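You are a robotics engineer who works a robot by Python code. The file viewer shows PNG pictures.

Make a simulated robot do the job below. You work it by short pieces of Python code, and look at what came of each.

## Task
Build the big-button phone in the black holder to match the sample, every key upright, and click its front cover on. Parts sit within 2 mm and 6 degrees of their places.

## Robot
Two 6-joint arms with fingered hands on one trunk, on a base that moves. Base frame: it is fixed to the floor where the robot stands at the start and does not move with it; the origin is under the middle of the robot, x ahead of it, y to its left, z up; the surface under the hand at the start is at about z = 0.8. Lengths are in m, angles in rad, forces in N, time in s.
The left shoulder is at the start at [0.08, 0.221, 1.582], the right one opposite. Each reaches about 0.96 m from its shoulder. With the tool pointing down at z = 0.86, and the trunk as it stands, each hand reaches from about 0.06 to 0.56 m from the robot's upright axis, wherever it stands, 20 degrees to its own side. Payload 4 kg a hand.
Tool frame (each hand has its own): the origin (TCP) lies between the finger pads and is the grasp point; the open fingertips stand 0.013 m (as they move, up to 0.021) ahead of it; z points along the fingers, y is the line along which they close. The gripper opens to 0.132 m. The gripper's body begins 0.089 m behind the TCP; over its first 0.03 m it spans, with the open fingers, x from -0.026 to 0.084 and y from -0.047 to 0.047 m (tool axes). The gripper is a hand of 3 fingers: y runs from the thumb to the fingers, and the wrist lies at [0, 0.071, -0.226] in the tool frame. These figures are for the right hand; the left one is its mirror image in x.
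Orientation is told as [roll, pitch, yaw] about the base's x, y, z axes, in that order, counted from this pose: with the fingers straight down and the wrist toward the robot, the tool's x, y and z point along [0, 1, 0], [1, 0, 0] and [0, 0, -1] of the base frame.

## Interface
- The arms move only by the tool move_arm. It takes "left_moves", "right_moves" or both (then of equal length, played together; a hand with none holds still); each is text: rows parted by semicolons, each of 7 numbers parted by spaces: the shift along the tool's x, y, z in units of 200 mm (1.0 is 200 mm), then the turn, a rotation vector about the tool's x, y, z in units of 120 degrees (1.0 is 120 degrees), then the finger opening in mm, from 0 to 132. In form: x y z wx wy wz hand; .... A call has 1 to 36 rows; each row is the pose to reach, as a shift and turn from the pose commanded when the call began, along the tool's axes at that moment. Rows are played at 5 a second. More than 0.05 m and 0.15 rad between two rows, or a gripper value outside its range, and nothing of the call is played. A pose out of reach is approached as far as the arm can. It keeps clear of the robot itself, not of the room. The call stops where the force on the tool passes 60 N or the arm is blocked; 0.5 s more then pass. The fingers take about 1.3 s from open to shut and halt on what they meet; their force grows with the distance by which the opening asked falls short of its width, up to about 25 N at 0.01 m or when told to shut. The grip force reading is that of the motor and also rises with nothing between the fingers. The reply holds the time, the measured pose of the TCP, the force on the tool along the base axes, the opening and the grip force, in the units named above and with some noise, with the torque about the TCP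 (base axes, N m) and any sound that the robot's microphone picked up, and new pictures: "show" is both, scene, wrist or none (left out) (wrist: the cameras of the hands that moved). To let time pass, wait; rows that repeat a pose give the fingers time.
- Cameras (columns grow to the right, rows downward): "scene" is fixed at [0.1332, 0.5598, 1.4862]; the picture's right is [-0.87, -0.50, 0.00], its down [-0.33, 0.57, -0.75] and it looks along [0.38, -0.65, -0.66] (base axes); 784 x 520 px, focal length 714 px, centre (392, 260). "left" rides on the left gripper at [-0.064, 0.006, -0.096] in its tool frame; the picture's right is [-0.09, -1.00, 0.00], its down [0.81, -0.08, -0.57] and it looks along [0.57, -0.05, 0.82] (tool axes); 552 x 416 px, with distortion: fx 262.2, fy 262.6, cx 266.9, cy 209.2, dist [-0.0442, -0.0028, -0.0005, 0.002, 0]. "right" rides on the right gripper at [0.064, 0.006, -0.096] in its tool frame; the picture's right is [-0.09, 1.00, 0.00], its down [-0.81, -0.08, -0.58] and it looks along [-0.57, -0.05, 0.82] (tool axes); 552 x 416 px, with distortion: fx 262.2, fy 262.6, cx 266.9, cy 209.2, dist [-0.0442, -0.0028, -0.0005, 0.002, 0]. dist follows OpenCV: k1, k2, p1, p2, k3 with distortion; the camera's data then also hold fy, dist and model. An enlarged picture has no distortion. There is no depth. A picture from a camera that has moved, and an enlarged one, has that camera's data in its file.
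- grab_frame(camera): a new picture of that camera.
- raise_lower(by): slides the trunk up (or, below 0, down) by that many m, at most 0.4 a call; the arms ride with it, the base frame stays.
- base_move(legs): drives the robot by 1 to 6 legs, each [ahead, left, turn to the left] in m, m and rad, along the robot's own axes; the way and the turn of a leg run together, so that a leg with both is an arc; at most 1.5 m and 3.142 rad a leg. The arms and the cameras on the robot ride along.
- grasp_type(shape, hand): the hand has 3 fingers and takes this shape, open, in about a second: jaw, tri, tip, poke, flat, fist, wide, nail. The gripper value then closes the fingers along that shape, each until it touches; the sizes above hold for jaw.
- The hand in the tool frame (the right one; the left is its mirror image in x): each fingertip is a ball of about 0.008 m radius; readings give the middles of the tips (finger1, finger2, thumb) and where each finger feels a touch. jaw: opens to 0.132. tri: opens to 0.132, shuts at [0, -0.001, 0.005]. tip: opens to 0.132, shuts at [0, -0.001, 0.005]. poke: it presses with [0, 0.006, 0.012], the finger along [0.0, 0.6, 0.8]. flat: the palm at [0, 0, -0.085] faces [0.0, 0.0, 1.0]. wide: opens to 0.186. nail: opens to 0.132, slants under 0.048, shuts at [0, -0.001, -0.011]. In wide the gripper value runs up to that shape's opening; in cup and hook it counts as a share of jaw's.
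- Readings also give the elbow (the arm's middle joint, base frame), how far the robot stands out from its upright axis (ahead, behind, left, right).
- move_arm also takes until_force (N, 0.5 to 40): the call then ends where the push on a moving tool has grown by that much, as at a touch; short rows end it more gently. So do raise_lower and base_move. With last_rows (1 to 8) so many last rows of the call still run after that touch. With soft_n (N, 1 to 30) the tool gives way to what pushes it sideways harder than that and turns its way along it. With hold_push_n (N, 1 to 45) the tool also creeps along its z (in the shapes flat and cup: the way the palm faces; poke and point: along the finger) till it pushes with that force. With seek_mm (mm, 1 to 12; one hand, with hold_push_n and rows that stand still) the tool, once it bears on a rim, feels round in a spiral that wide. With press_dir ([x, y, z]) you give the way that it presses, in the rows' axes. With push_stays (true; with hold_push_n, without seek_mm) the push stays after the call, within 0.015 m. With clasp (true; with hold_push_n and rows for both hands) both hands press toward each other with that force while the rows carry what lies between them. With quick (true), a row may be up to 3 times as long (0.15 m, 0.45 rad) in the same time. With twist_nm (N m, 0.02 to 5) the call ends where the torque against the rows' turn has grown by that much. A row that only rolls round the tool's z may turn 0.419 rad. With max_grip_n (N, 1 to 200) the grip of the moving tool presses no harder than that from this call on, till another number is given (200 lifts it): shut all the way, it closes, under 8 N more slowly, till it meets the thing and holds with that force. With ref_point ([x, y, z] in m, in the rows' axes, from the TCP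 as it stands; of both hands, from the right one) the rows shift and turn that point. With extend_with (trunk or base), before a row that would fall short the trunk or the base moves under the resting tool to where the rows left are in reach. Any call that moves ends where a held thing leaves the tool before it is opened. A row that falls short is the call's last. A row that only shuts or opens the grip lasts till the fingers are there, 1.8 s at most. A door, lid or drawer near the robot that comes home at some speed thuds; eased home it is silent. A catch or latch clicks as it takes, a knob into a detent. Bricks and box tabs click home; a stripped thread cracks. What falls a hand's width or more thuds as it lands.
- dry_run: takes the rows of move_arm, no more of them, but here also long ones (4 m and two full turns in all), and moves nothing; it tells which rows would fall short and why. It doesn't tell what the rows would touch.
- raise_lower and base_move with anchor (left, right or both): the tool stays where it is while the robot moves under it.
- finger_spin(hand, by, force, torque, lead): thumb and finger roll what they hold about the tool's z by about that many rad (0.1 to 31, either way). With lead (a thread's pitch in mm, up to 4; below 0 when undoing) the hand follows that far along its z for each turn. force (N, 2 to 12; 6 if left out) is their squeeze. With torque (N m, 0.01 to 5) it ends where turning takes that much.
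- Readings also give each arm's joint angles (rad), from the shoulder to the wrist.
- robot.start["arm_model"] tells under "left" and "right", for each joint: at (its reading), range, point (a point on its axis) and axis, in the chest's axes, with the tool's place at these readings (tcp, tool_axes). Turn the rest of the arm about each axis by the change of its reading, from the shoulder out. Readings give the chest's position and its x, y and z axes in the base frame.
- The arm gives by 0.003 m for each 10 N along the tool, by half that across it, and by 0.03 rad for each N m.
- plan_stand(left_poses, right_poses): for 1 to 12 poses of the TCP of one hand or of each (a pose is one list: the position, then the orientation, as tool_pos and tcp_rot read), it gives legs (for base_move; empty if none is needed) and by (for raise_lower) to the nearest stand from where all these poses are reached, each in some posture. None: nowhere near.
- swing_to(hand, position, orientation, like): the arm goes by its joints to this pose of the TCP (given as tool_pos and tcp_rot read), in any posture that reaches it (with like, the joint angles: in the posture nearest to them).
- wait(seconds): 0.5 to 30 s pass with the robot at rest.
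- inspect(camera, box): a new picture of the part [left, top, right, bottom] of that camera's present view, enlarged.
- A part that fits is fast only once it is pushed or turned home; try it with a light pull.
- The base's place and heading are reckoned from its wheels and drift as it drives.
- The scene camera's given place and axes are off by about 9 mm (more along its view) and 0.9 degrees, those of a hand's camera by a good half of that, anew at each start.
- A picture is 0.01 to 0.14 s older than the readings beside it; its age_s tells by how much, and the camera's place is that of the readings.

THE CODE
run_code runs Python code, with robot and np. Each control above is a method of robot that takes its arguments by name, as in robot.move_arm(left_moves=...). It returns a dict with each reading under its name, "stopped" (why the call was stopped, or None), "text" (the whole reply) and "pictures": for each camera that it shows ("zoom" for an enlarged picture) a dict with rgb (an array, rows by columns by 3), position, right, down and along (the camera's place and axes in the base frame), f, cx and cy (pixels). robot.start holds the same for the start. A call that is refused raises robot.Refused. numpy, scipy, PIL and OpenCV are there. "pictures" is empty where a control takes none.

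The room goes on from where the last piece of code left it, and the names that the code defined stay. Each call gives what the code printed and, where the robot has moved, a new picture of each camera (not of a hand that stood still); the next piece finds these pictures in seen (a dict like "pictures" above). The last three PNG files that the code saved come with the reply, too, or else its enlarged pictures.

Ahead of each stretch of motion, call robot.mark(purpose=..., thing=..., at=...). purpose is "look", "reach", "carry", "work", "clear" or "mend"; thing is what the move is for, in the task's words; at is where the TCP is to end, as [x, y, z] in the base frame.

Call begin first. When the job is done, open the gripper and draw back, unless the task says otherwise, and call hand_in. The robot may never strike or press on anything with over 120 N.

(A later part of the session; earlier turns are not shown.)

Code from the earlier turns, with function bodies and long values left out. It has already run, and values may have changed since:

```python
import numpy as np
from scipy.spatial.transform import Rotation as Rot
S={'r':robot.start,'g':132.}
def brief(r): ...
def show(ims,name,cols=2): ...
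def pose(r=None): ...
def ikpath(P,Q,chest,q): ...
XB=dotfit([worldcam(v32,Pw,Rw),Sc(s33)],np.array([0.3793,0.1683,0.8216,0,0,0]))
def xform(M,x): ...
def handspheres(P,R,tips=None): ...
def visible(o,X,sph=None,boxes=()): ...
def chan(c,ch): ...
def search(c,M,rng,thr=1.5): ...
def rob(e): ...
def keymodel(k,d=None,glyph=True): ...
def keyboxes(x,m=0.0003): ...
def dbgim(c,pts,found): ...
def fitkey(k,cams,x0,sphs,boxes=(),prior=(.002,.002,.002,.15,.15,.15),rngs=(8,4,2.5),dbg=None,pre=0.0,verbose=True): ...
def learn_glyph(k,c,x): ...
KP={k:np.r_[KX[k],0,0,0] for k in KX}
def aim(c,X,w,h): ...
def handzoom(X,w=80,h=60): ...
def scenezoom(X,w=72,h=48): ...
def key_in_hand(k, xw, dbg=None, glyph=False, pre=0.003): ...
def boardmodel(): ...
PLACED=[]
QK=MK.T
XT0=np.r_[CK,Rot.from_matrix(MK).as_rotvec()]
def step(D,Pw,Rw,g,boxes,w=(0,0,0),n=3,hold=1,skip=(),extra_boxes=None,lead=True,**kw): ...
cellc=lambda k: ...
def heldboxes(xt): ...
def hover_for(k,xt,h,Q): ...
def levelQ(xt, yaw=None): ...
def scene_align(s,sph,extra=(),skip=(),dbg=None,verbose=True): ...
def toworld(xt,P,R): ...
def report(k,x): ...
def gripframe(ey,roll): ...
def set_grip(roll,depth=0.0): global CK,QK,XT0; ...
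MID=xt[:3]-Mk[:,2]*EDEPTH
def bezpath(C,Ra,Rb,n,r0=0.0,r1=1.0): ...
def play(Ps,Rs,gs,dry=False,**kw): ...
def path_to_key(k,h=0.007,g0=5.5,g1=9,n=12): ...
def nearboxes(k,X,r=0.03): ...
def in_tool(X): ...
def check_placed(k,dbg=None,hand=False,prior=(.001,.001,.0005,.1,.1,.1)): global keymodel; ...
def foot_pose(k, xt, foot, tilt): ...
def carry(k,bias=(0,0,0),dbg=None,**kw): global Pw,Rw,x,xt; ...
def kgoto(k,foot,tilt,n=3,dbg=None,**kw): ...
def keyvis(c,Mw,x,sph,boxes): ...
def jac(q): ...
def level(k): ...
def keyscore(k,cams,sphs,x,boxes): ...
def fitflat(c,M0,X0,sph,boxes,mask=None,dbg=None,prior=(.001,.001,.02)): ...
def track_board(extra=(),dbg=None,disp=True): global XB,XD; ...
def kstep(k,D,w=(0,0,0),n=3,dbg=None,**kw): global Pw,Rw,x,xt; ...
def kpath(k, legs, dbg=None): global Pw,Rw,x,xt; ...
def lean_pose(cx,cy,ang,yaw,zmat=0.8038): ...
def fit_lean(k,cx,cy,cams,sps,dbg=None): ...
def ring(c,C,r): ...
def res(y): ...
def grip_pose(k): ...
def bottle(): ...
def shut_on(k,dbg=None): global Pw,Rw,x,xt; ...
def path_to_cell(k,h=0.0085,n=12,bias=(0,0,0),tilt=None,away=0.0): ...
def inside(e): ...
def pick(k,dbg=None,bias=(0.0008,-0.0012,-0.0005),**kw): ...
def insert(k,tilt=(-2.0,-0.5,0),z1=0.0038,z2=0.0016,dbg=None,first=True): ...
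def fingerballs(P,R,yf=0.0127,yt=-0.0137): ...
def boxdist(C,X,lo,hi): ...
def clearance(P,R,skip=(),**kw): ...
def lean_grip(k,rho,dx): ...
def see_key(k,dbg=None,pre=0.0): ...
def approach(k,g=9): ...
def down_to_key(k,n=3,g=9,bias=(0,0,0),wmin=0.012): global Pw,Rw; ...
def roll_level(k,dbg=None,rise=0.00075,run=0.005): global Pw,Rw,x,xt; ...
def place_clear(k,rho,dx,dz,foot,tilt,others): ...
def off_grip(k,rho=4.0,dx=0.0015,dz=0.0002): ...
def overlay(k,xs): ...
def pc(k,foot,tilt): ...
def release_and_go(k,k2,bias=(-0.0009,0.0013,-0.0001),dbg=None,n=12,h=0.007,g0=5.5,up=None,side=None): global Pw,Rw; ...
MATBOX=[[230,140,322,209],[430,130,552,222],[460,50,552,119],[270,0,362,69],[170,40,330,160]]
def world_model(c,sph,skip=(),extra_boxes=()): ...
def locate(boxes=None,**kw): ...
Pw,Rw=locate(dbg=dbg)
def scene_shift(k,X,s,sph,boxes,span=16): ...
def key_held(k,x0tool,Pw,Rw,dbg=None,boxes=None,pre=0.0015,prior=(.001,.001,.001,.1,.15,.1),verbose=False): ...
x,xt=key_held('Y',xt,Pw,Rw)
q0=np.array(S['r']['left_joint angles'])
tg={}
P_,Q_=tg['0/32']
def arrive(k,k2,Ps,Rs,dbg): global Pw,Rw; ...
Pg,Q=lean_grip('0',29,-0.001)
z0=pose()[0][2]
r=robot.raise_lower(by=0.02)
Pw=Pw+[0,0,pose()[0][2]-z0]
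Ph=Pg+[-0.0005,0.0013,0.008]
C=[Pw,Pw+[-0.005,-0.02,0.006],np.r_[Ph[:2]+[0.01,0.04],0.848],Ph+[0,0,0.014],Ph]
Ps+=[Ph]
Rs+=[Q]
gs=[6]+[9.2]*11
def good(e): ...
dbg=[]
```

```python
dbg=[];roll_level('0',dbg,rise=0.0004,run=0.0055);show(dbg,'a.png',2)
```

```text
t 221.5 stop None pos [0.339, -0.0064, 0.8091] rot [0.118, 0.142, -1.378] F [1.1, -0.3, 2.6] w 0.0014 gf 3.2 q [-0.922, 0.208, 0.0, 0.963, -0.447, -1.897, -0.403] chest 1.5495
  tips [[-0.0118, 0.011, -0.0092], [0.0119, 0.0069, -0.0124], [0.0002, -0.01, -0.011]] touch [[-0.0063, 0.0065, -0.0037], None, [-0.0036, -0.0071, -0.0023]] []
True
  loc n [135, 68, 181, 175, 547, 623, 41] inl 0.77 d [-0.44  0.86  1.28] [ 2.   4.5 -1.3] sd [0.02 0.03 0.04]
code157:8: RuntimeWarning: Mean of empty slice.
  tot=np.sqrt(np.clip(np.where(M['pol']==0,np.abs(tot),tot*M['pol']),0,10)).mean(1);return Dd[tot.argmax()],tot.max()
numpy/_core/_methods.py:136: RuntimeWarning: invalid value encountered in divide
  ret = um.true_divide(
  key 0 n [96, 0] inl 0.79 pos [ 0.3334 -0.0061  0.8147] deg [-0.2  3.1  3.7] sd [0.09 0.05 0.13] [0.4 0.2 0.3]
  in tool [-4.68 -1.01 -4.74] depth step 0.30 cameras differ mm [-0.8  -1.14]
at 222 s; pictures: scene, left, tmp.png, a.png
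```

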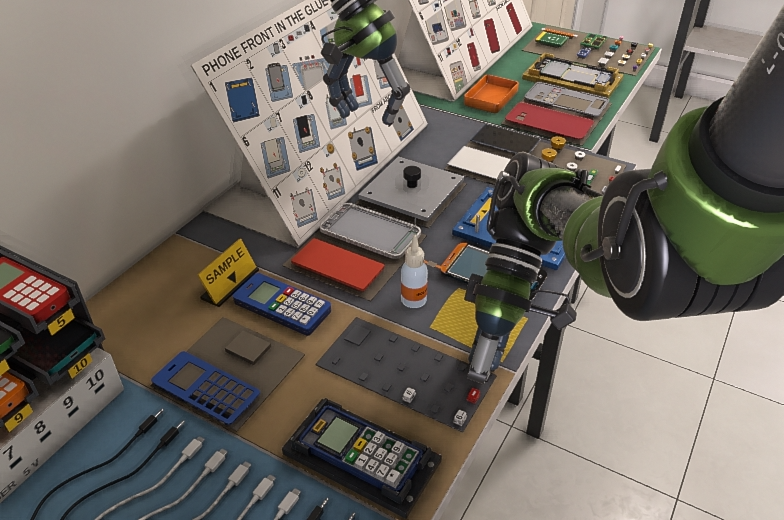

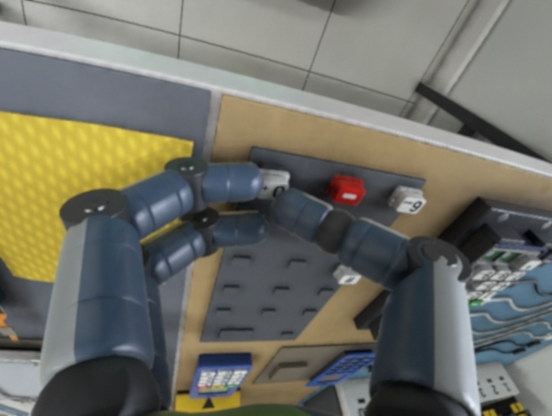

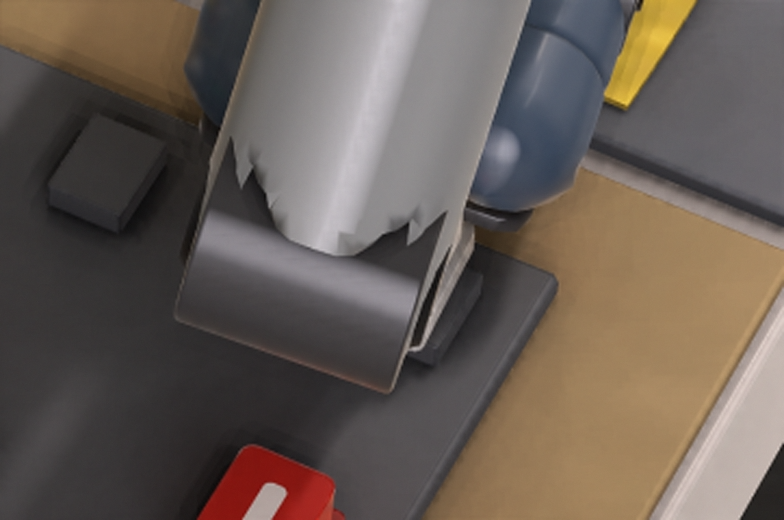

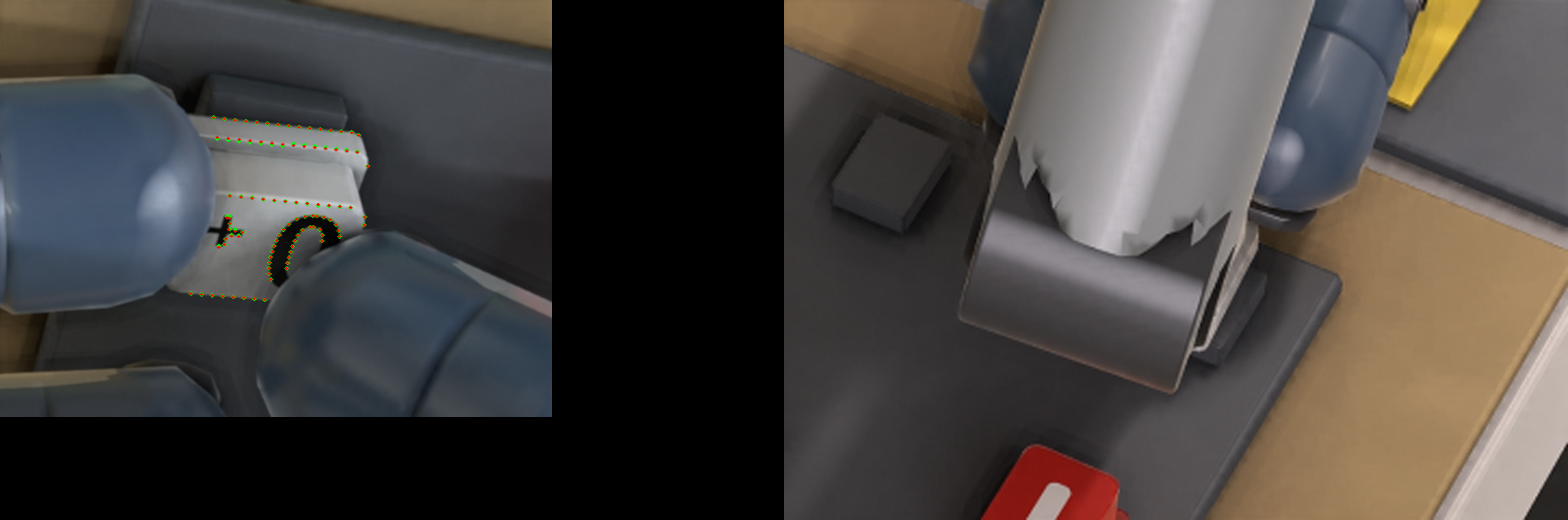

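```python
_scene_shift=scene_shift
def scene_shift(k,X,s,sph,boxes,span=16):
    Mw=xform(keymodel(k),X);m=keyvis(s,Mw,X,sph,boxes);N=Mw['N'][m]
    if m.sum()<20 or (np.abs(N[:,1])>0.6).sum()<6:return np.zeros(2),0.0
    return _scene_shift(k,X,s,sph,boxes,span)
HOLDBOX=[[170,80,330,200],[170,215,330,335],[200,120,320,210],[130,140,250,230],[270,120,390,210],[0,20,160,140],[0,140,160,260]]
xt[2]=-0.0044;dbg=[];print(carry('0',bias=(0.0,-0.0018,-0.0003),dbg=dbg,n=12,h=0.0103,tilt=np.radians([-2.5,1.5,0])))
show(dbg,'a.png',2)
```

```text
every row is in reach
t 224.8 stop None pos [0.3583, 0.167, 0.835] rot [0.133, 0.094, -1.416] F [-1.0, -0.6, 0.0] w 0.0014 gf 3.0 q [-0.517, -0.161, 0.0, 1.482, -0.682, -1.749, -0.831] chest 1.5495
  held True [[-0.0067, 0.0047, -0.0025], None, [-0.0042, -0.008, -0.0009]]
  loc n [108, 296, 126, 18, 82, 188, 72] inl 0.83 d [-0.83  0.82  1.06] [-4.5  1.1 -6.3] sd [0.01 0.01 0.02]
  err [-1.06  0.95  0.47] [-4.3  0.6 -0.2]
  key 0 n [103, 45] inl 0.78 pos [0.3522 0.1684 0.8401] deg [-6.5  6.9  0.2] sd [0.02 0.01 0.04] [0.3 0.1 0.2]
  in tool [-4.53 -1.7  -4.56] depth step 0.00 cameras differ mm [0. 0.]
  foot - cell [-1.65 -1.77 10.75] deg [-6.4  6.8  0.2]
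True
at 225 s; pictures: scene, left, tmp.png, a.png
```

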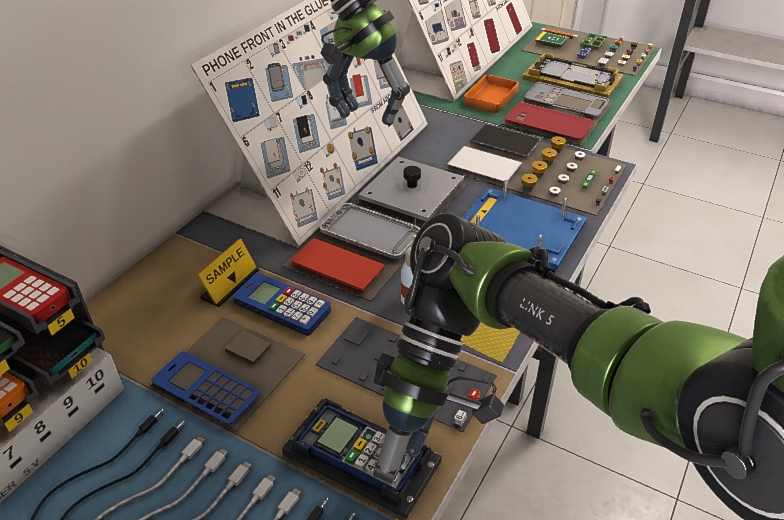

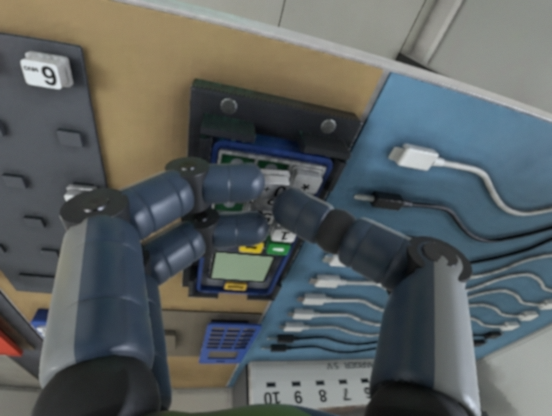

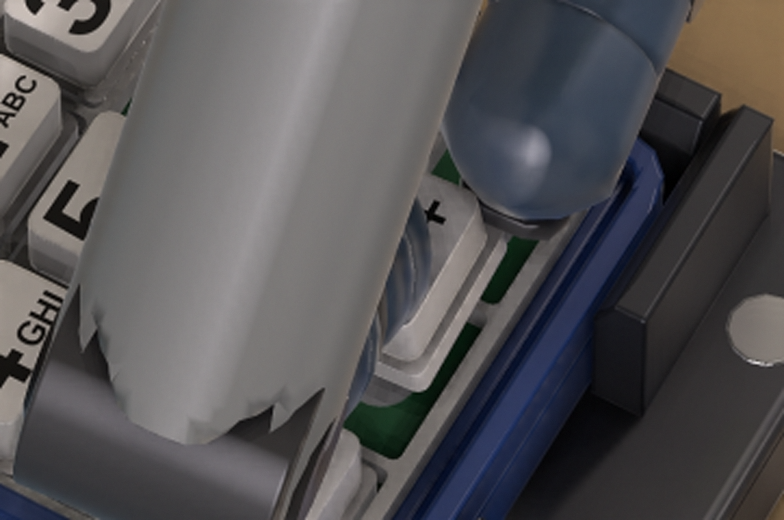

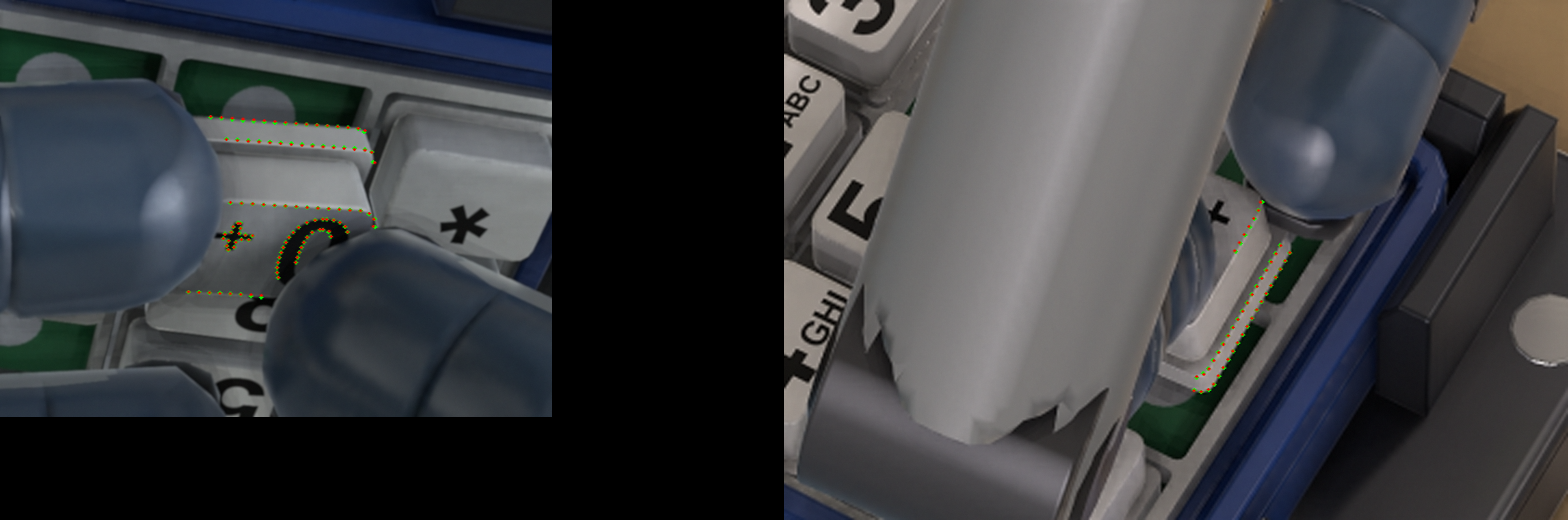

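```python
dbg=[];print(insert('0',tilt=(-3.5,0.8,0),dbg=dbg,z1=0.0043,z2=0.0018))
if dbg:show(dbg,'a.png',2)
```

```text
t 225.9 stop None pos [0.3596, 0.1681, 0.8289] rot [0.244, 0.13, -1.404] F [-1.0, 0.2, 0.1] w 0.0014 gf 2.9 q [-0.585, -0.178, 0.0, 1.45, -0.737, -1.724, -0.688] chest 1.5495
  tips [[-0.012, 0.0113, -0.0107], [0.0119, 0.0069, -0.0124], [0.0002, -0.01, -0.011]] touch [[-0.0074, 0.0047, -0.0028], None, [-0.0045, -0.0083, -0.0007]] []
  board moved [ 0.07 -0.07  2.04] n 35 inl 1.00
  loc n [45, 325, 76, 30, 39, 159, 49] inl 0.86 d [-1.04  0.62  0.26] [-1.   1.3 -5.1] sd [0.01 0.01 0.01]
  asked [ 0.97  0.99 -5.81] got [ 1.09  0.9  -6.9 ]
  by the old grip:  foot - cell [-0.21 -0.52  3.22] deg [-3.2  0.9 -0.1]
  key 0 n [107, 0] inl 0.93 pos [0.353  0.1691 0.8326] deg [-3.6  1.5  0.1] sd [0.11 0.05 0.11] [0.3 0.1 0.3]
  in tool [-4.47 -1.73 -4.46] depth step 0.00 cameras differ mm [0. 0.]
  foot - cell [-0.21 -0.51  3.13] deg [-3.5  1.4 -0.1]
  corners z [3.8 2.8 3.5 2.5]
t 226.9 stop None pos [0.3599, 0.1694, 0.8272] rot [0.245, 0.127, -1.404] F [0.4, 0.1, -0.1] w 0.0014 gf 3.0 q [-0.581, -0.176, 0.0, 1.443, -0.737, -1.719, -0.688] chest 1.5495
  tips [[-0.012, 0.0113, -0.0107], [0.0119, 0.0069, -0.0124], [0.0002, -0.01, -0.011]] touch [[-0.0072, 0.005, -0.0024], None, [-0.0057, -0.0087, -0.0011]] []
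  board moved [ 0.3   0.02 -2.08] n 34 inl 1.00
  loc n [25, 351, 66, 28, 22, 153, 52] inl 0.86 d [-0.98  0.01  0.46] [ 0.5 -0.  -4.3] sd [0.02 0.01 0.02]
  asked [ 0.18  0.73 -1.43] got [ 0.36  0.69 -1.5 ]
  by the old grip:  foot - cell [-0.14  0.1   1.62] deg [-3.6  1.3  0.1]
  key 0 n [88, 0] inl 0.94 pos [0.3531 0.1697 0.8313] deg [-3.8  1.9  0. ] sd [0.13 0.06 0.14] [0.3 0.2 0.3]
  in tool [-4.65 -1.71 -4.73] depth step 0.00 cameras differ mm [0. 0.]
  foot - cell [-0.45 -0.01  1.84] deg [-3.7  1.8 -0. ]
  corners z [2.6 1.5 2.2 1.1]
False
at 227 s; pictures: scene, left, tmp.png, a.png
```

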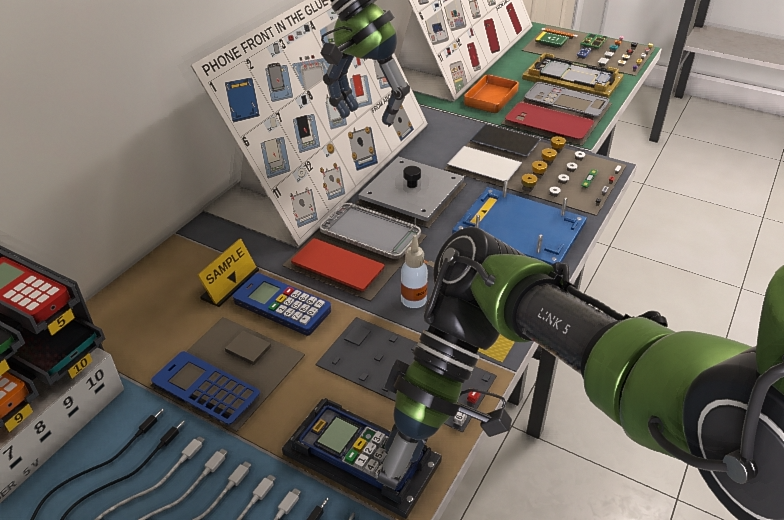

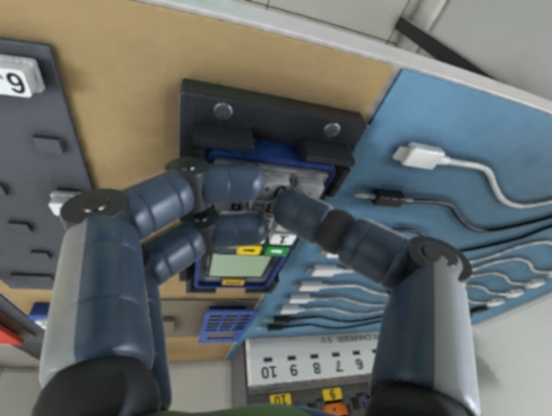

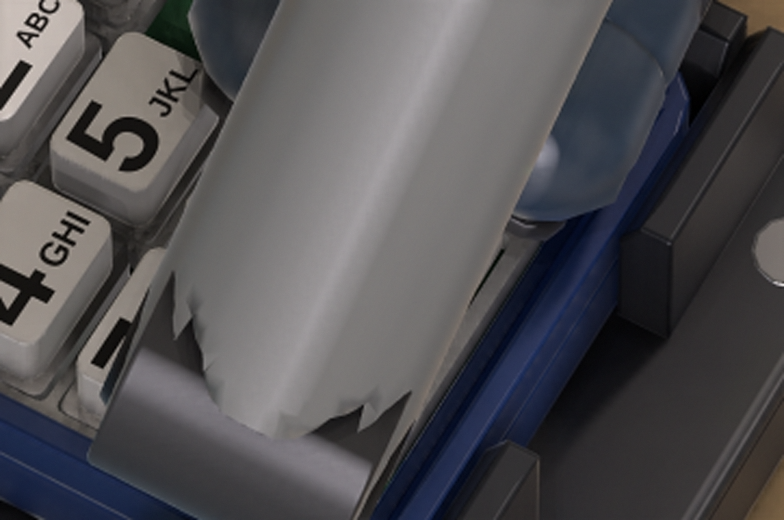

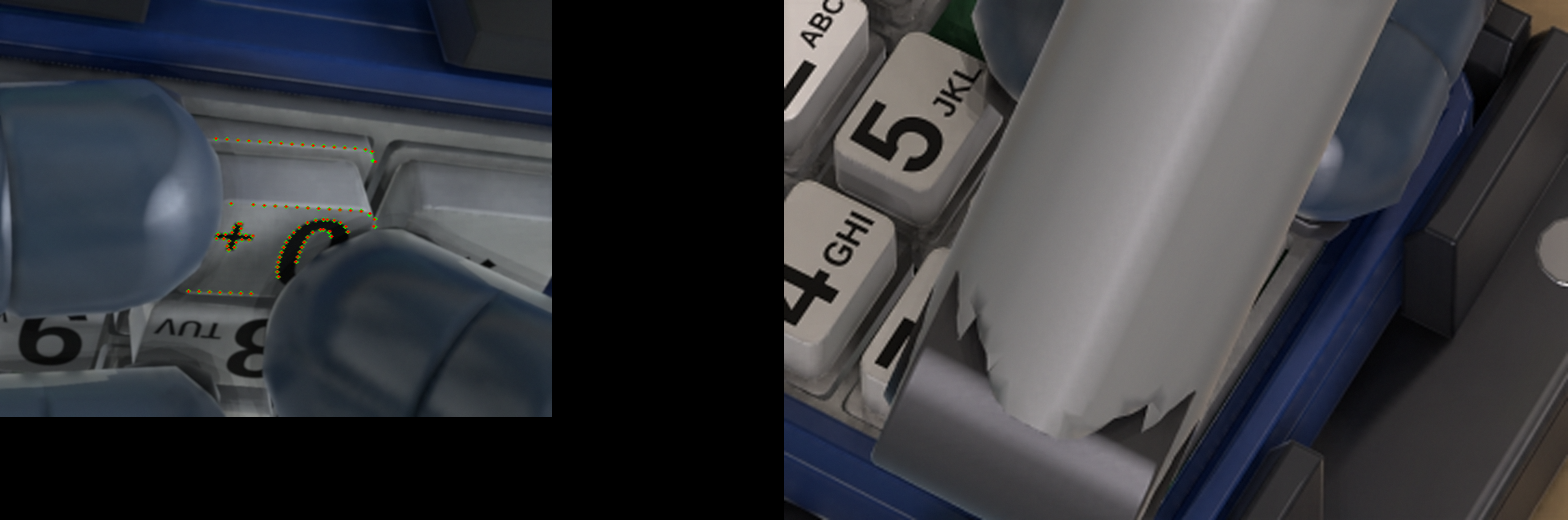

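```python
dbg=[];off_grip('R',4.0,0.0005,0.0)
print(release_and_go('0','R',dbg=dbg,n=10,g0=5.0,up=(0,0,-0.0003),side=(0,-0.0005,0.0005),bias=(0,0.0012,0)))
if dbg:show(dbg,'a.png',2)
```

```text
every row is in reach
t 227.9 stop None pos [0.3599, 0.1694, 0.8273] rot [0.245, 0.127, -1.404] F [-0.2, -0.2, 0.4] w 0.0039 gf 0.2 q [-0.581, -0.176, 0.0, 1.443, -0.737, -1.719, -0.688] chest 1.5495
t 230.6 stop None pos [0.3376, 0.0326, 0.8175] rot [0.094, 0.143, -1.426] F [0.4, 0.0, -0.6] w 0.0088 gf 0.1 q [-0.867, 0.098, 0.0, 1.133, -0.506, -1.915, -0.531] chest 1.5495
  board moved [-0.06  0.05 -2.03] n 107 inl 1.00
  display moved [ 0.   -0.   -0.01] n 88 inl 1.00
  loc n [113, 127, 177, 11, 127, 243, 150] inl 0.70 d [-1.53 -1.58  0.31] [ 3.5  2.  -1.3] sd [0.02 0.02 0.03]
  err [-0.7  -1.12  0.32] [ 1.5 -2.1  2.1]
  placed 7 inl 0.79 top - seat [ 0.05  0.15 -0.06] deg [-0.8  0.   0.9]
  placed 8 inl 0.77 top - seat [-0.27  0.14 -0.12] deg [ 0.  -0.6  0.3]
  placed * inl 0.95 top - seat [ 0.15  0.22 -0.03] deg [-0.8 -0.1 -0.1]
  placed 9 inl 0.86 top - seat [0.15 0.33 0.12] deg [-0.7 -0.6  0.1]
  placed 0 inl 0.92 top - seat [-0.26 -0.35  0.  ] deg [-0.1 -0.4 -0.1]
  key R n [113, 55] inl 0.67 pos [0.3296 0.0317 0.8146] deg [ 0.  -0.  -0.2] sd [0.02 0.02 0.02] [0.3 0.2 0.2]
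True
at 231 s; pictures: scene, left, tmp.png, a.png
```

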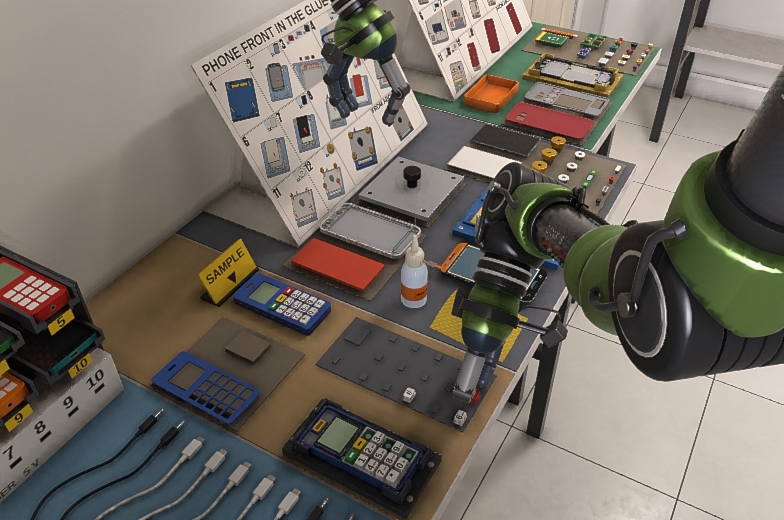

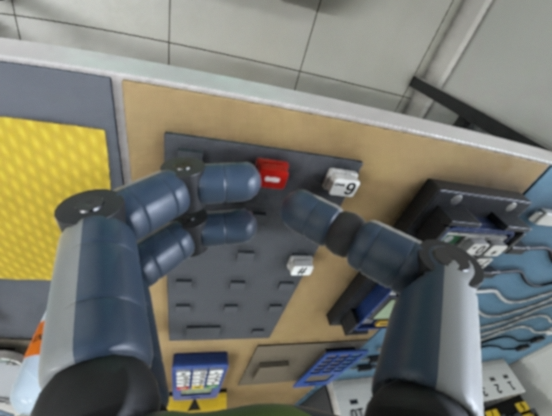

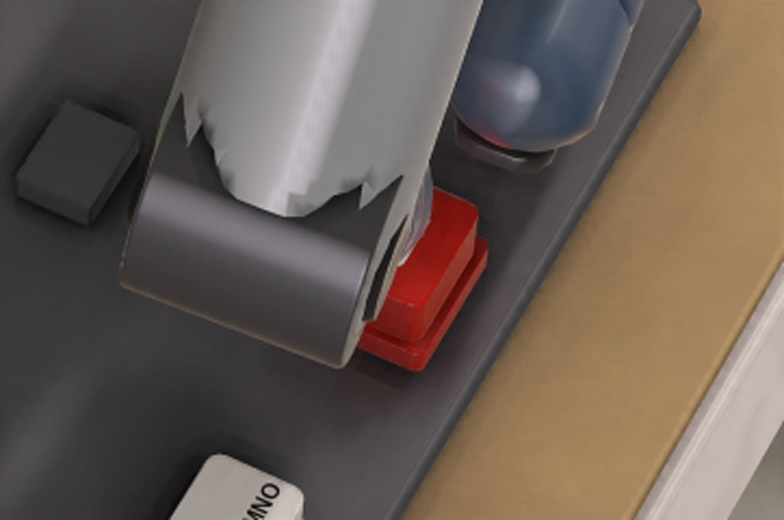

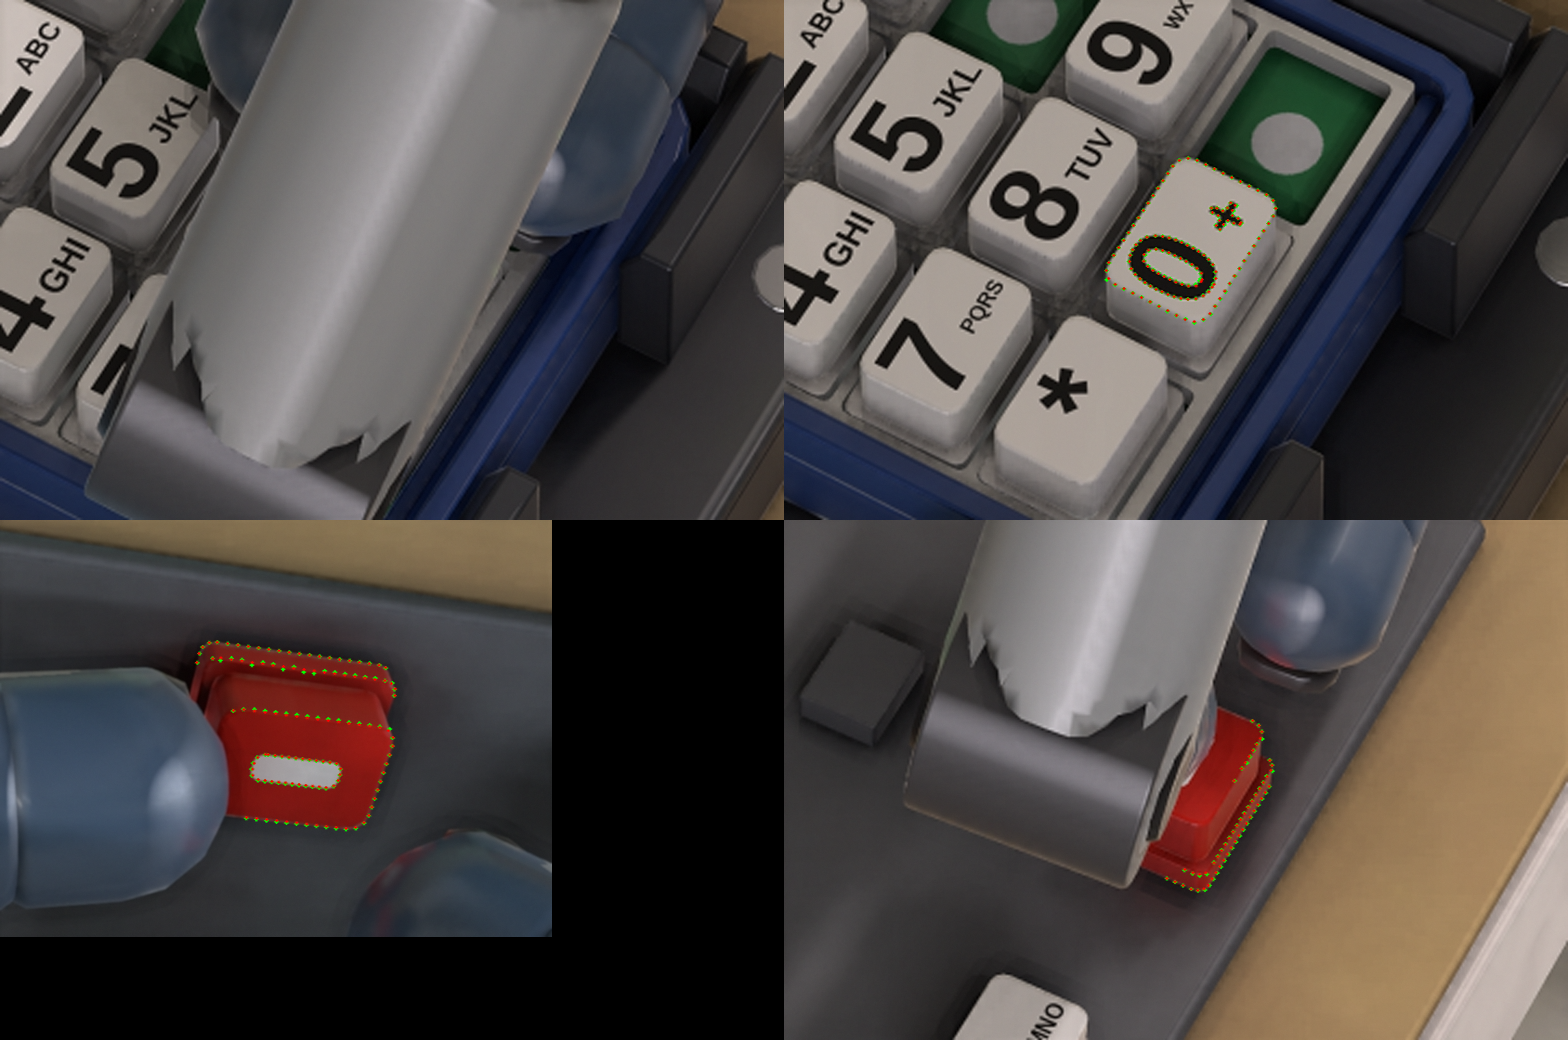

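```python
print(HOLDBOX)
print(PLACED)
brief(S['r'])
```

```text
[[170, 80, 330, 200], [170, 215, 330, 335], [200, 120, 320, 210], [130, 140, 250, 230], [270, 120, 390, 210], [0, 20, 160, 140], [0, 140, 160, 260]]
['4', '7', '5', 'G', '3', '8', '*', '1', '9', '2', 'Y', '0']
t 230.6 stop None pos [0.3376, 0.0326, 0.8175] rot [0.094, 0.143, -1.426] F [0.4, 0.0, -0.6] w 0.0088 gf 0.1 q [-0.867, 0.098, 0.0, 1.133, -0.506, -1.915, -0.531] chest 1.5495
at 231 s; pictures: none, as the robot has not moved
```

```python
HOLDBOX=[[170,40,330,160],[170,215,330,335],[200,120,320,210],[130,130,250,220],[270,80,430,200],[0,60,160,180]]
print(KP['R'],KP['6'],KP['#'])
dbg=[]
level('R'); print(off_grip('R',4.0,0.0005,0.0)[0])
if approach('R') and shut_on('R',dbg):
    ok=carry('R',bias=(0,-0.0018,-0.0003),dbg=dbg,n=11,h=0.0103,tilt=np.radians([-3,-0.5,0]))
    print(ok)
brief(S['r'])
show(dbg,'a.png',2)
```

```text
[ 0.3296  0.0317  0.8146  0.0008 -0.0005 -0.0029] [0.3296 0.0693 0.8147 0.     0.     0.    ] [ 0.3983  0.0697  0.8145  0.0037 -0.0021  0.0517]
[0.3368 0.0309 0.8105]
t 231.5 stop None pos [0.3382, 0.0322, 0.8113] rot [0.094, 0.143, -1.426] F [0.1, 0.2, 0.6] w 0.0088 gf 0.0 q [-0.867, 0.108, 0.0, 1.1, -0.503, -1.894, -0.518] chest 1.5499
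  tips [[-0.0121, 0.0116, -0.0102], [0.0125, 0.0123, -0.0108], [0.0003, -0.0141, -0.0121]] touch None []
  loc n [106, 120, 157, 3, 94, 243, 129] inl 0.79 d [-1.88 -0.87 -0.12] [ 1.9  2.9 -1.3] sd [0.02 0.02 0.03]
  asked [ 0.59 -0.11 -7.22] [0. 0. 0.] got [ 0.25  0.32 -6.63] [-1.6  0.9 -0. ]
  hand - grip pose [-0.45  0.45  0.69] [-0.  -0.1  0.3]
t 232.4 stop None pos [0.3384, 0.0323, 0.8112] rot [0.094, 0.143, -1.426] F [-0.1, 0.0, 1.3] w 0.0012 gf 3.2 q [-0.866, 0.108, 0.0, 1.098, -0.504, -1.892, -0.52] chest 1.5499
  tips [[-0.0115, 0.0101, -0.0096], [0.0122, 0.0068, -0.012], [0.0001, -0.0111, -0.0111]] touch [[-0.0065, 0.0048, -0.0022], None, [-0.0043, -0.01, -0.001]] []
  loc n [121, 164, 120, 277, 123] inl 0.82 d [-2.11 -1.07  0.02] [ 0.6  4.2 -1.5] sd [0.02 0.02 0.03]
  key R n [93, 23] inl 0.77 pos [0.3295 0.0323 0.8153] deg [ 0.9 -0.3  1.3] sd [0.04 0.03 0.06] [0.4 0.2 0.2]
  in tool [-6.25 -2.57 -4.31] depth step 0.00 cameras differ mm [0. 0.]
  held True ok True
every row is in reach
t 234.9 stop None pos [0.4145, 0.1501, 0.8344] rot [0.082, 0.096, -1.438] F [0.6, -0.6, 1.2] w 0.0016 gf 3.8 q [-0.468, 0.01, 0.0, 1.307, -0.686, -1.735, -0.908] chest 1.5499
  held True [[-0.0076, 0.004, -0.0025], None, [-0.0049, -0.0084, -0.0002]]
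  loc n [382, 10, 255, 1107, 191] inl 0.84 d [-1.54  0.18  1.45] [-3.4 -7.7 -3.4] sd [0.01 0.01 0.01]
  err [0.97 0.26 0.35] [ 0.3 -5.3 -9.2]
  key R n [82, 82] inl 0.74 pos [0.4062 0.1512 0.8396] deg [-0.6 -0.3  0.1] sd [0.02 0.01 0.02] [0.3 0.1 0.2]
  in tool [-6.19 -2.17 -4.15] depth step 0.07 cameras differ mm [-0.23 -0.31]
  foot - cell [ 0.97 -1.05 10.18] deg [-0.5 -0.4  0.2]
True
t 234.9 stop None pos [0.4145, 0.1501, 0.8344] rot [0.082, 0.096, -1.438] F [0.6, -0.6, 1.2] w 0.0016 gf 3.8 q [-0.468, 0.01, 0.0, 1.307, -0.686, -1.735, -0.908] chest 1.5499
at 235 s; pictures: scene, left, tmp.png, a.png
```

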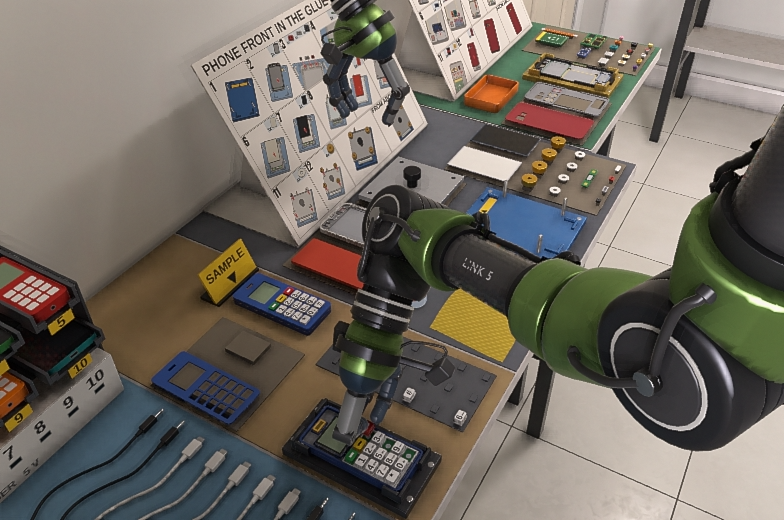

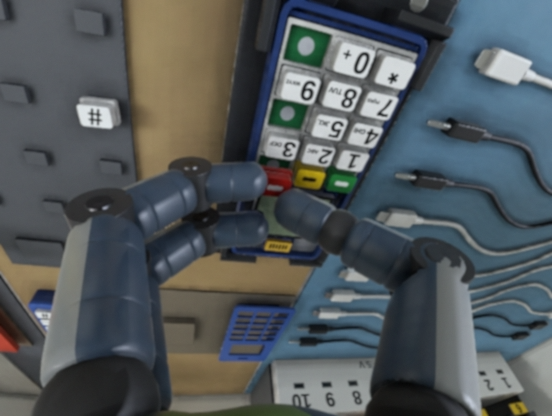

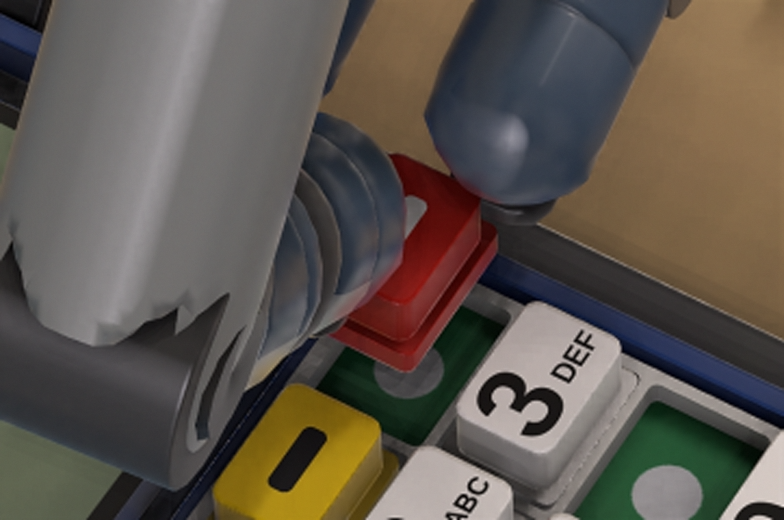

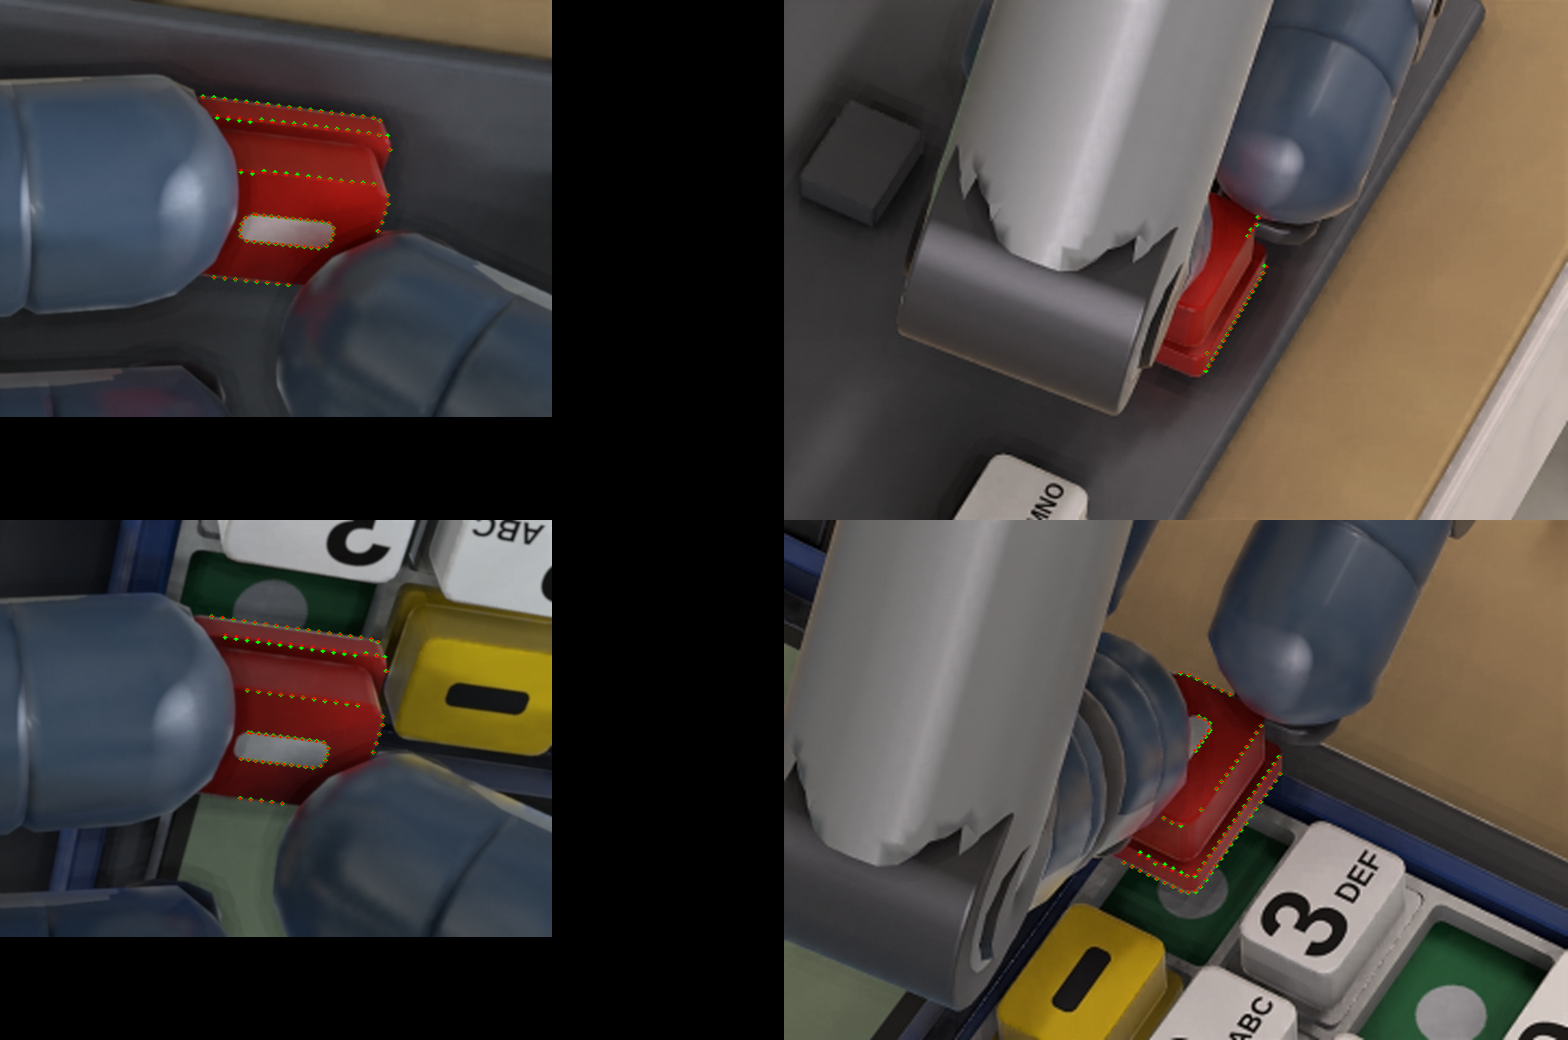

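```python
dbg=[]
ok=insert('R',tilt=(-3,-0.5,0),dbg=dbg,z1=0.0042,z2=0.0018)
print(ok)
brief(S['r'])
if dbg: show(dbg,'a.png',2)
```

```text
t 236.0 stop None pos [0.4138, 0.1493, 0.8283] rot [0.08, 0.048, -1.437] F [-0.2, -0.4, 0.6] w 0.0016 gf 2.5 q [-0.443, -0.002, 0.0, 1.314, -0.653, -1.691, -0.918] chest 1.5499
  tips [[-0.0124, 0.01, -0.0088], [0.0122, 0.0068, -0.012], [0.0001, -0.0111, -0.0111]] touch [[-0.0074, 0.0052, -0.002], None, [-0.0056, -0.0087, -0.0007]] []
  board moved [-0.03  0.01  0.17] n 74 inl 1.00
  loc n [277, 21, 206, 1099, 190] inl 0.83 d [-1.45  1.12  0.93] [-1.7 -6.7 -4.9] sd [0.01 0.01 0.01]
  asked [-0.82  0.77 -5.95] got [-0.61  0.14 -6.63]
  by the old grip:  foot - cell [ 0.4  -1.11  3.5 ] deg [-3.2 -0.6  0.1]
  key R n [78, 82] inl 0.71 pos [0.4057 0.1516 0.8327] deg [-3.  -0.6  0.5] sd [0.02 0.02 0.02] [0.3 0.1 0.2]
  in tool [-6.09 -2.18 -3.96] depth step 0.21 cameras differ mm [0.12 0.19]
  foot - cell [ 0.53 -1.02  3.32] deg [-2.9 -0.7  0.5]
  corners z [3.7 2.9 3.8 3. ]
t 237.0 stop None pos [0.4133, 0.1521, 0.8274] rot [0.08, 0.048, -1.437] F [-0.2, -0.7, 0.6] w 0.001 gf 3.1 q [-0.44, -0.003, 0.0, 1.314, -0.654, -1.688, -0.918] chest 1.5499
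  tips [[-0.0119, 0.0109, -0.0099], [0.0122, 0.0068, -0.012], [0.0001, -0.0111, -0.0111]] touch [[-0.0077, 0.0054, -0.0019], None, [-0.0052, -0.008, -0.0011]] []
  board moved [-0.03  0.03  1.43] n 74 inl 1.00
  loc n [283, 22, 219, 1082, 183] inl 0.82 d [-1.57 -0.26  1.11] [-1.8 -7.8 -4.9] sd [0.01 0.01 0.01]
  asked [-0.45  1.17 -1.62] got [-0.62  1.42 -0.72]
  by the old grip:  foot - cell [-0.08  0.33  2.59] deg [-2.9 -0.7  0.4]
  key R n [73, 60] inl 0.68 pos [0.4051 0.1534 0.832 ] deg [-5.  -3.5  1. ] sd [0.02 0.01 0.03] [0.3 0.2 0.2]
  in tool [-6.1  -2.59 -3.95] depth step -0.20 cameras differ mm [0.07 0.08]
  foot - cell [0.26 0.46 2.62] deg [-4.9 -3.6  0.9]
  corners z [3.  1.6 3.6 2.3]
False
t 237.0 stop None pos [0.4133, 0.1521, 0.8274] rot [0.08, 0.048, -1.437] F [-0.2, -0.7, 0.6] w 0.001 gf 3.1 q [-0.44, -0.003, 0.0, 1.314, -0.654, -1.688, -0.918] chest 1.5499
at 237 s; pictures: scene, left, tmp.png, a.png
```

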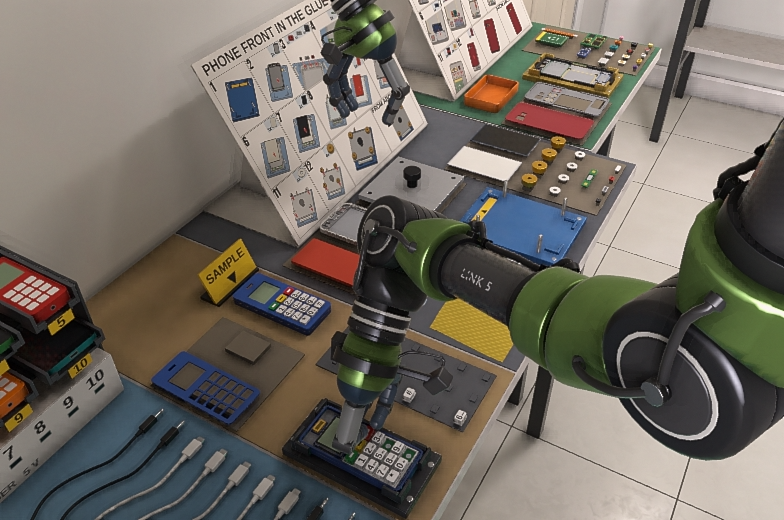

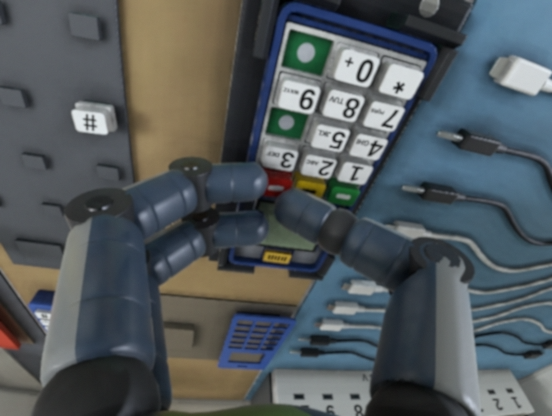

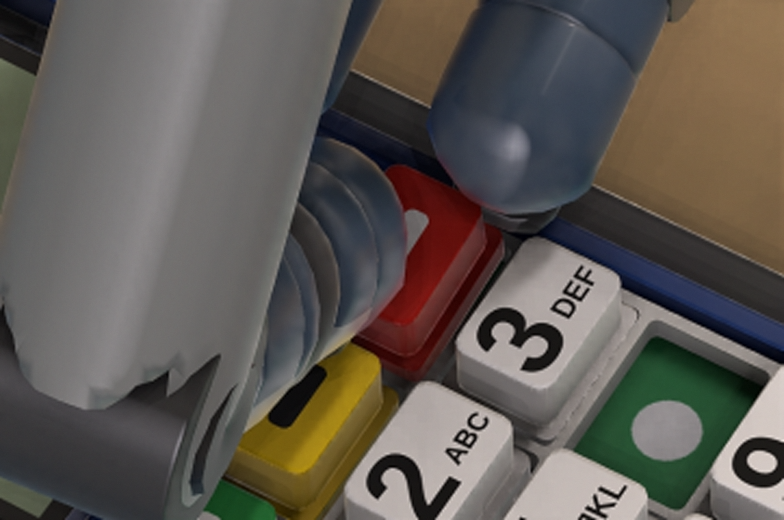

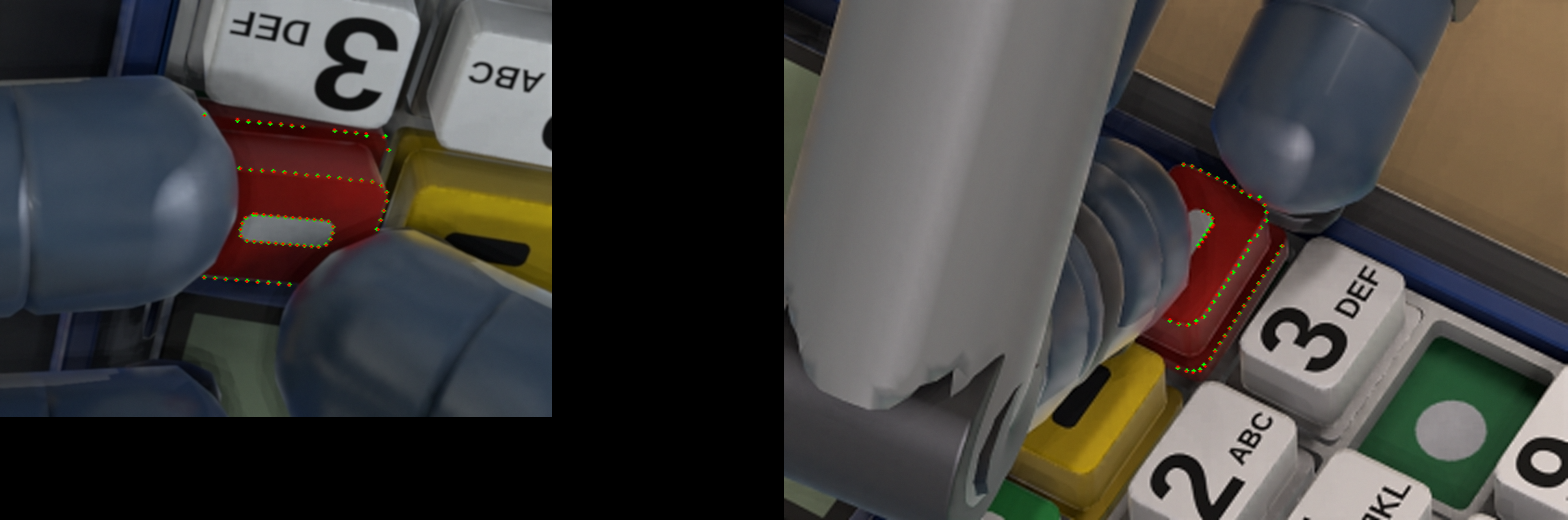

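```python
dbg=[]
e=kstep('R',np.array([-0.0002,-0.0002,-0.0011]),dbg=dbg)
print(inside(e))
show(dbg,'a.png',2)
```

```text
t 237.9 stop None pos [0.4125, 0.1508, 0.8261] rot [0.08, 0.048, -1.437] F [-0.7, 0.2, 0.1] w 0.0009 gf 3.0 q [-0.443, -0.002, 0.0, 1.307, -0.653, -1.686, -0.915] chest 1.5498
  tips [[-0.0119, 0.0109, -0.0099], [0.0122, 0.0068, -0.012], [0.0001, -0.0111, -0.0111]] touch [[-0.0073, 0.0047, -0.0021], None, [-0.0046, -0.0086, -0.0009]] []
  board moved [ 0.01 -0.02 -0.3 ] n 74 inl 1.00
  loc n [261, 24, 203, 1079, 180] inl 0.77 d [-0.64  0.29  0.94] [-1.4 -6.8 -4.8] sd [0.01 0.01 0.01]
  asked [-0.2 -0.2 -1.1] got [ 0.13 -0.76 -1.46]
  by the old grip:  foot - cell [ 0.37 -0.27  1.17] deg [-4.9 -3.5  1. ]
  key R n [60, 46] inl 0.76 pos [0.4052 0.1527 0.8305] deg [-5.6 -3.5  1.2] sd [0.02 0.01 0.03] [0.3 0.2 0.2]
  in tool [-6.1  -2.65 -3.89] depth step 0.04 cameras differ mm [0.11 0.17]
  foot - cell [ 0.38 -0.29  1.13] deg [-5.5 -3.6  1.2]
  corners z [1.5 0.  2.2 0.7]
True
at 238 s; pictures: scene, tmp.png, a.png
```

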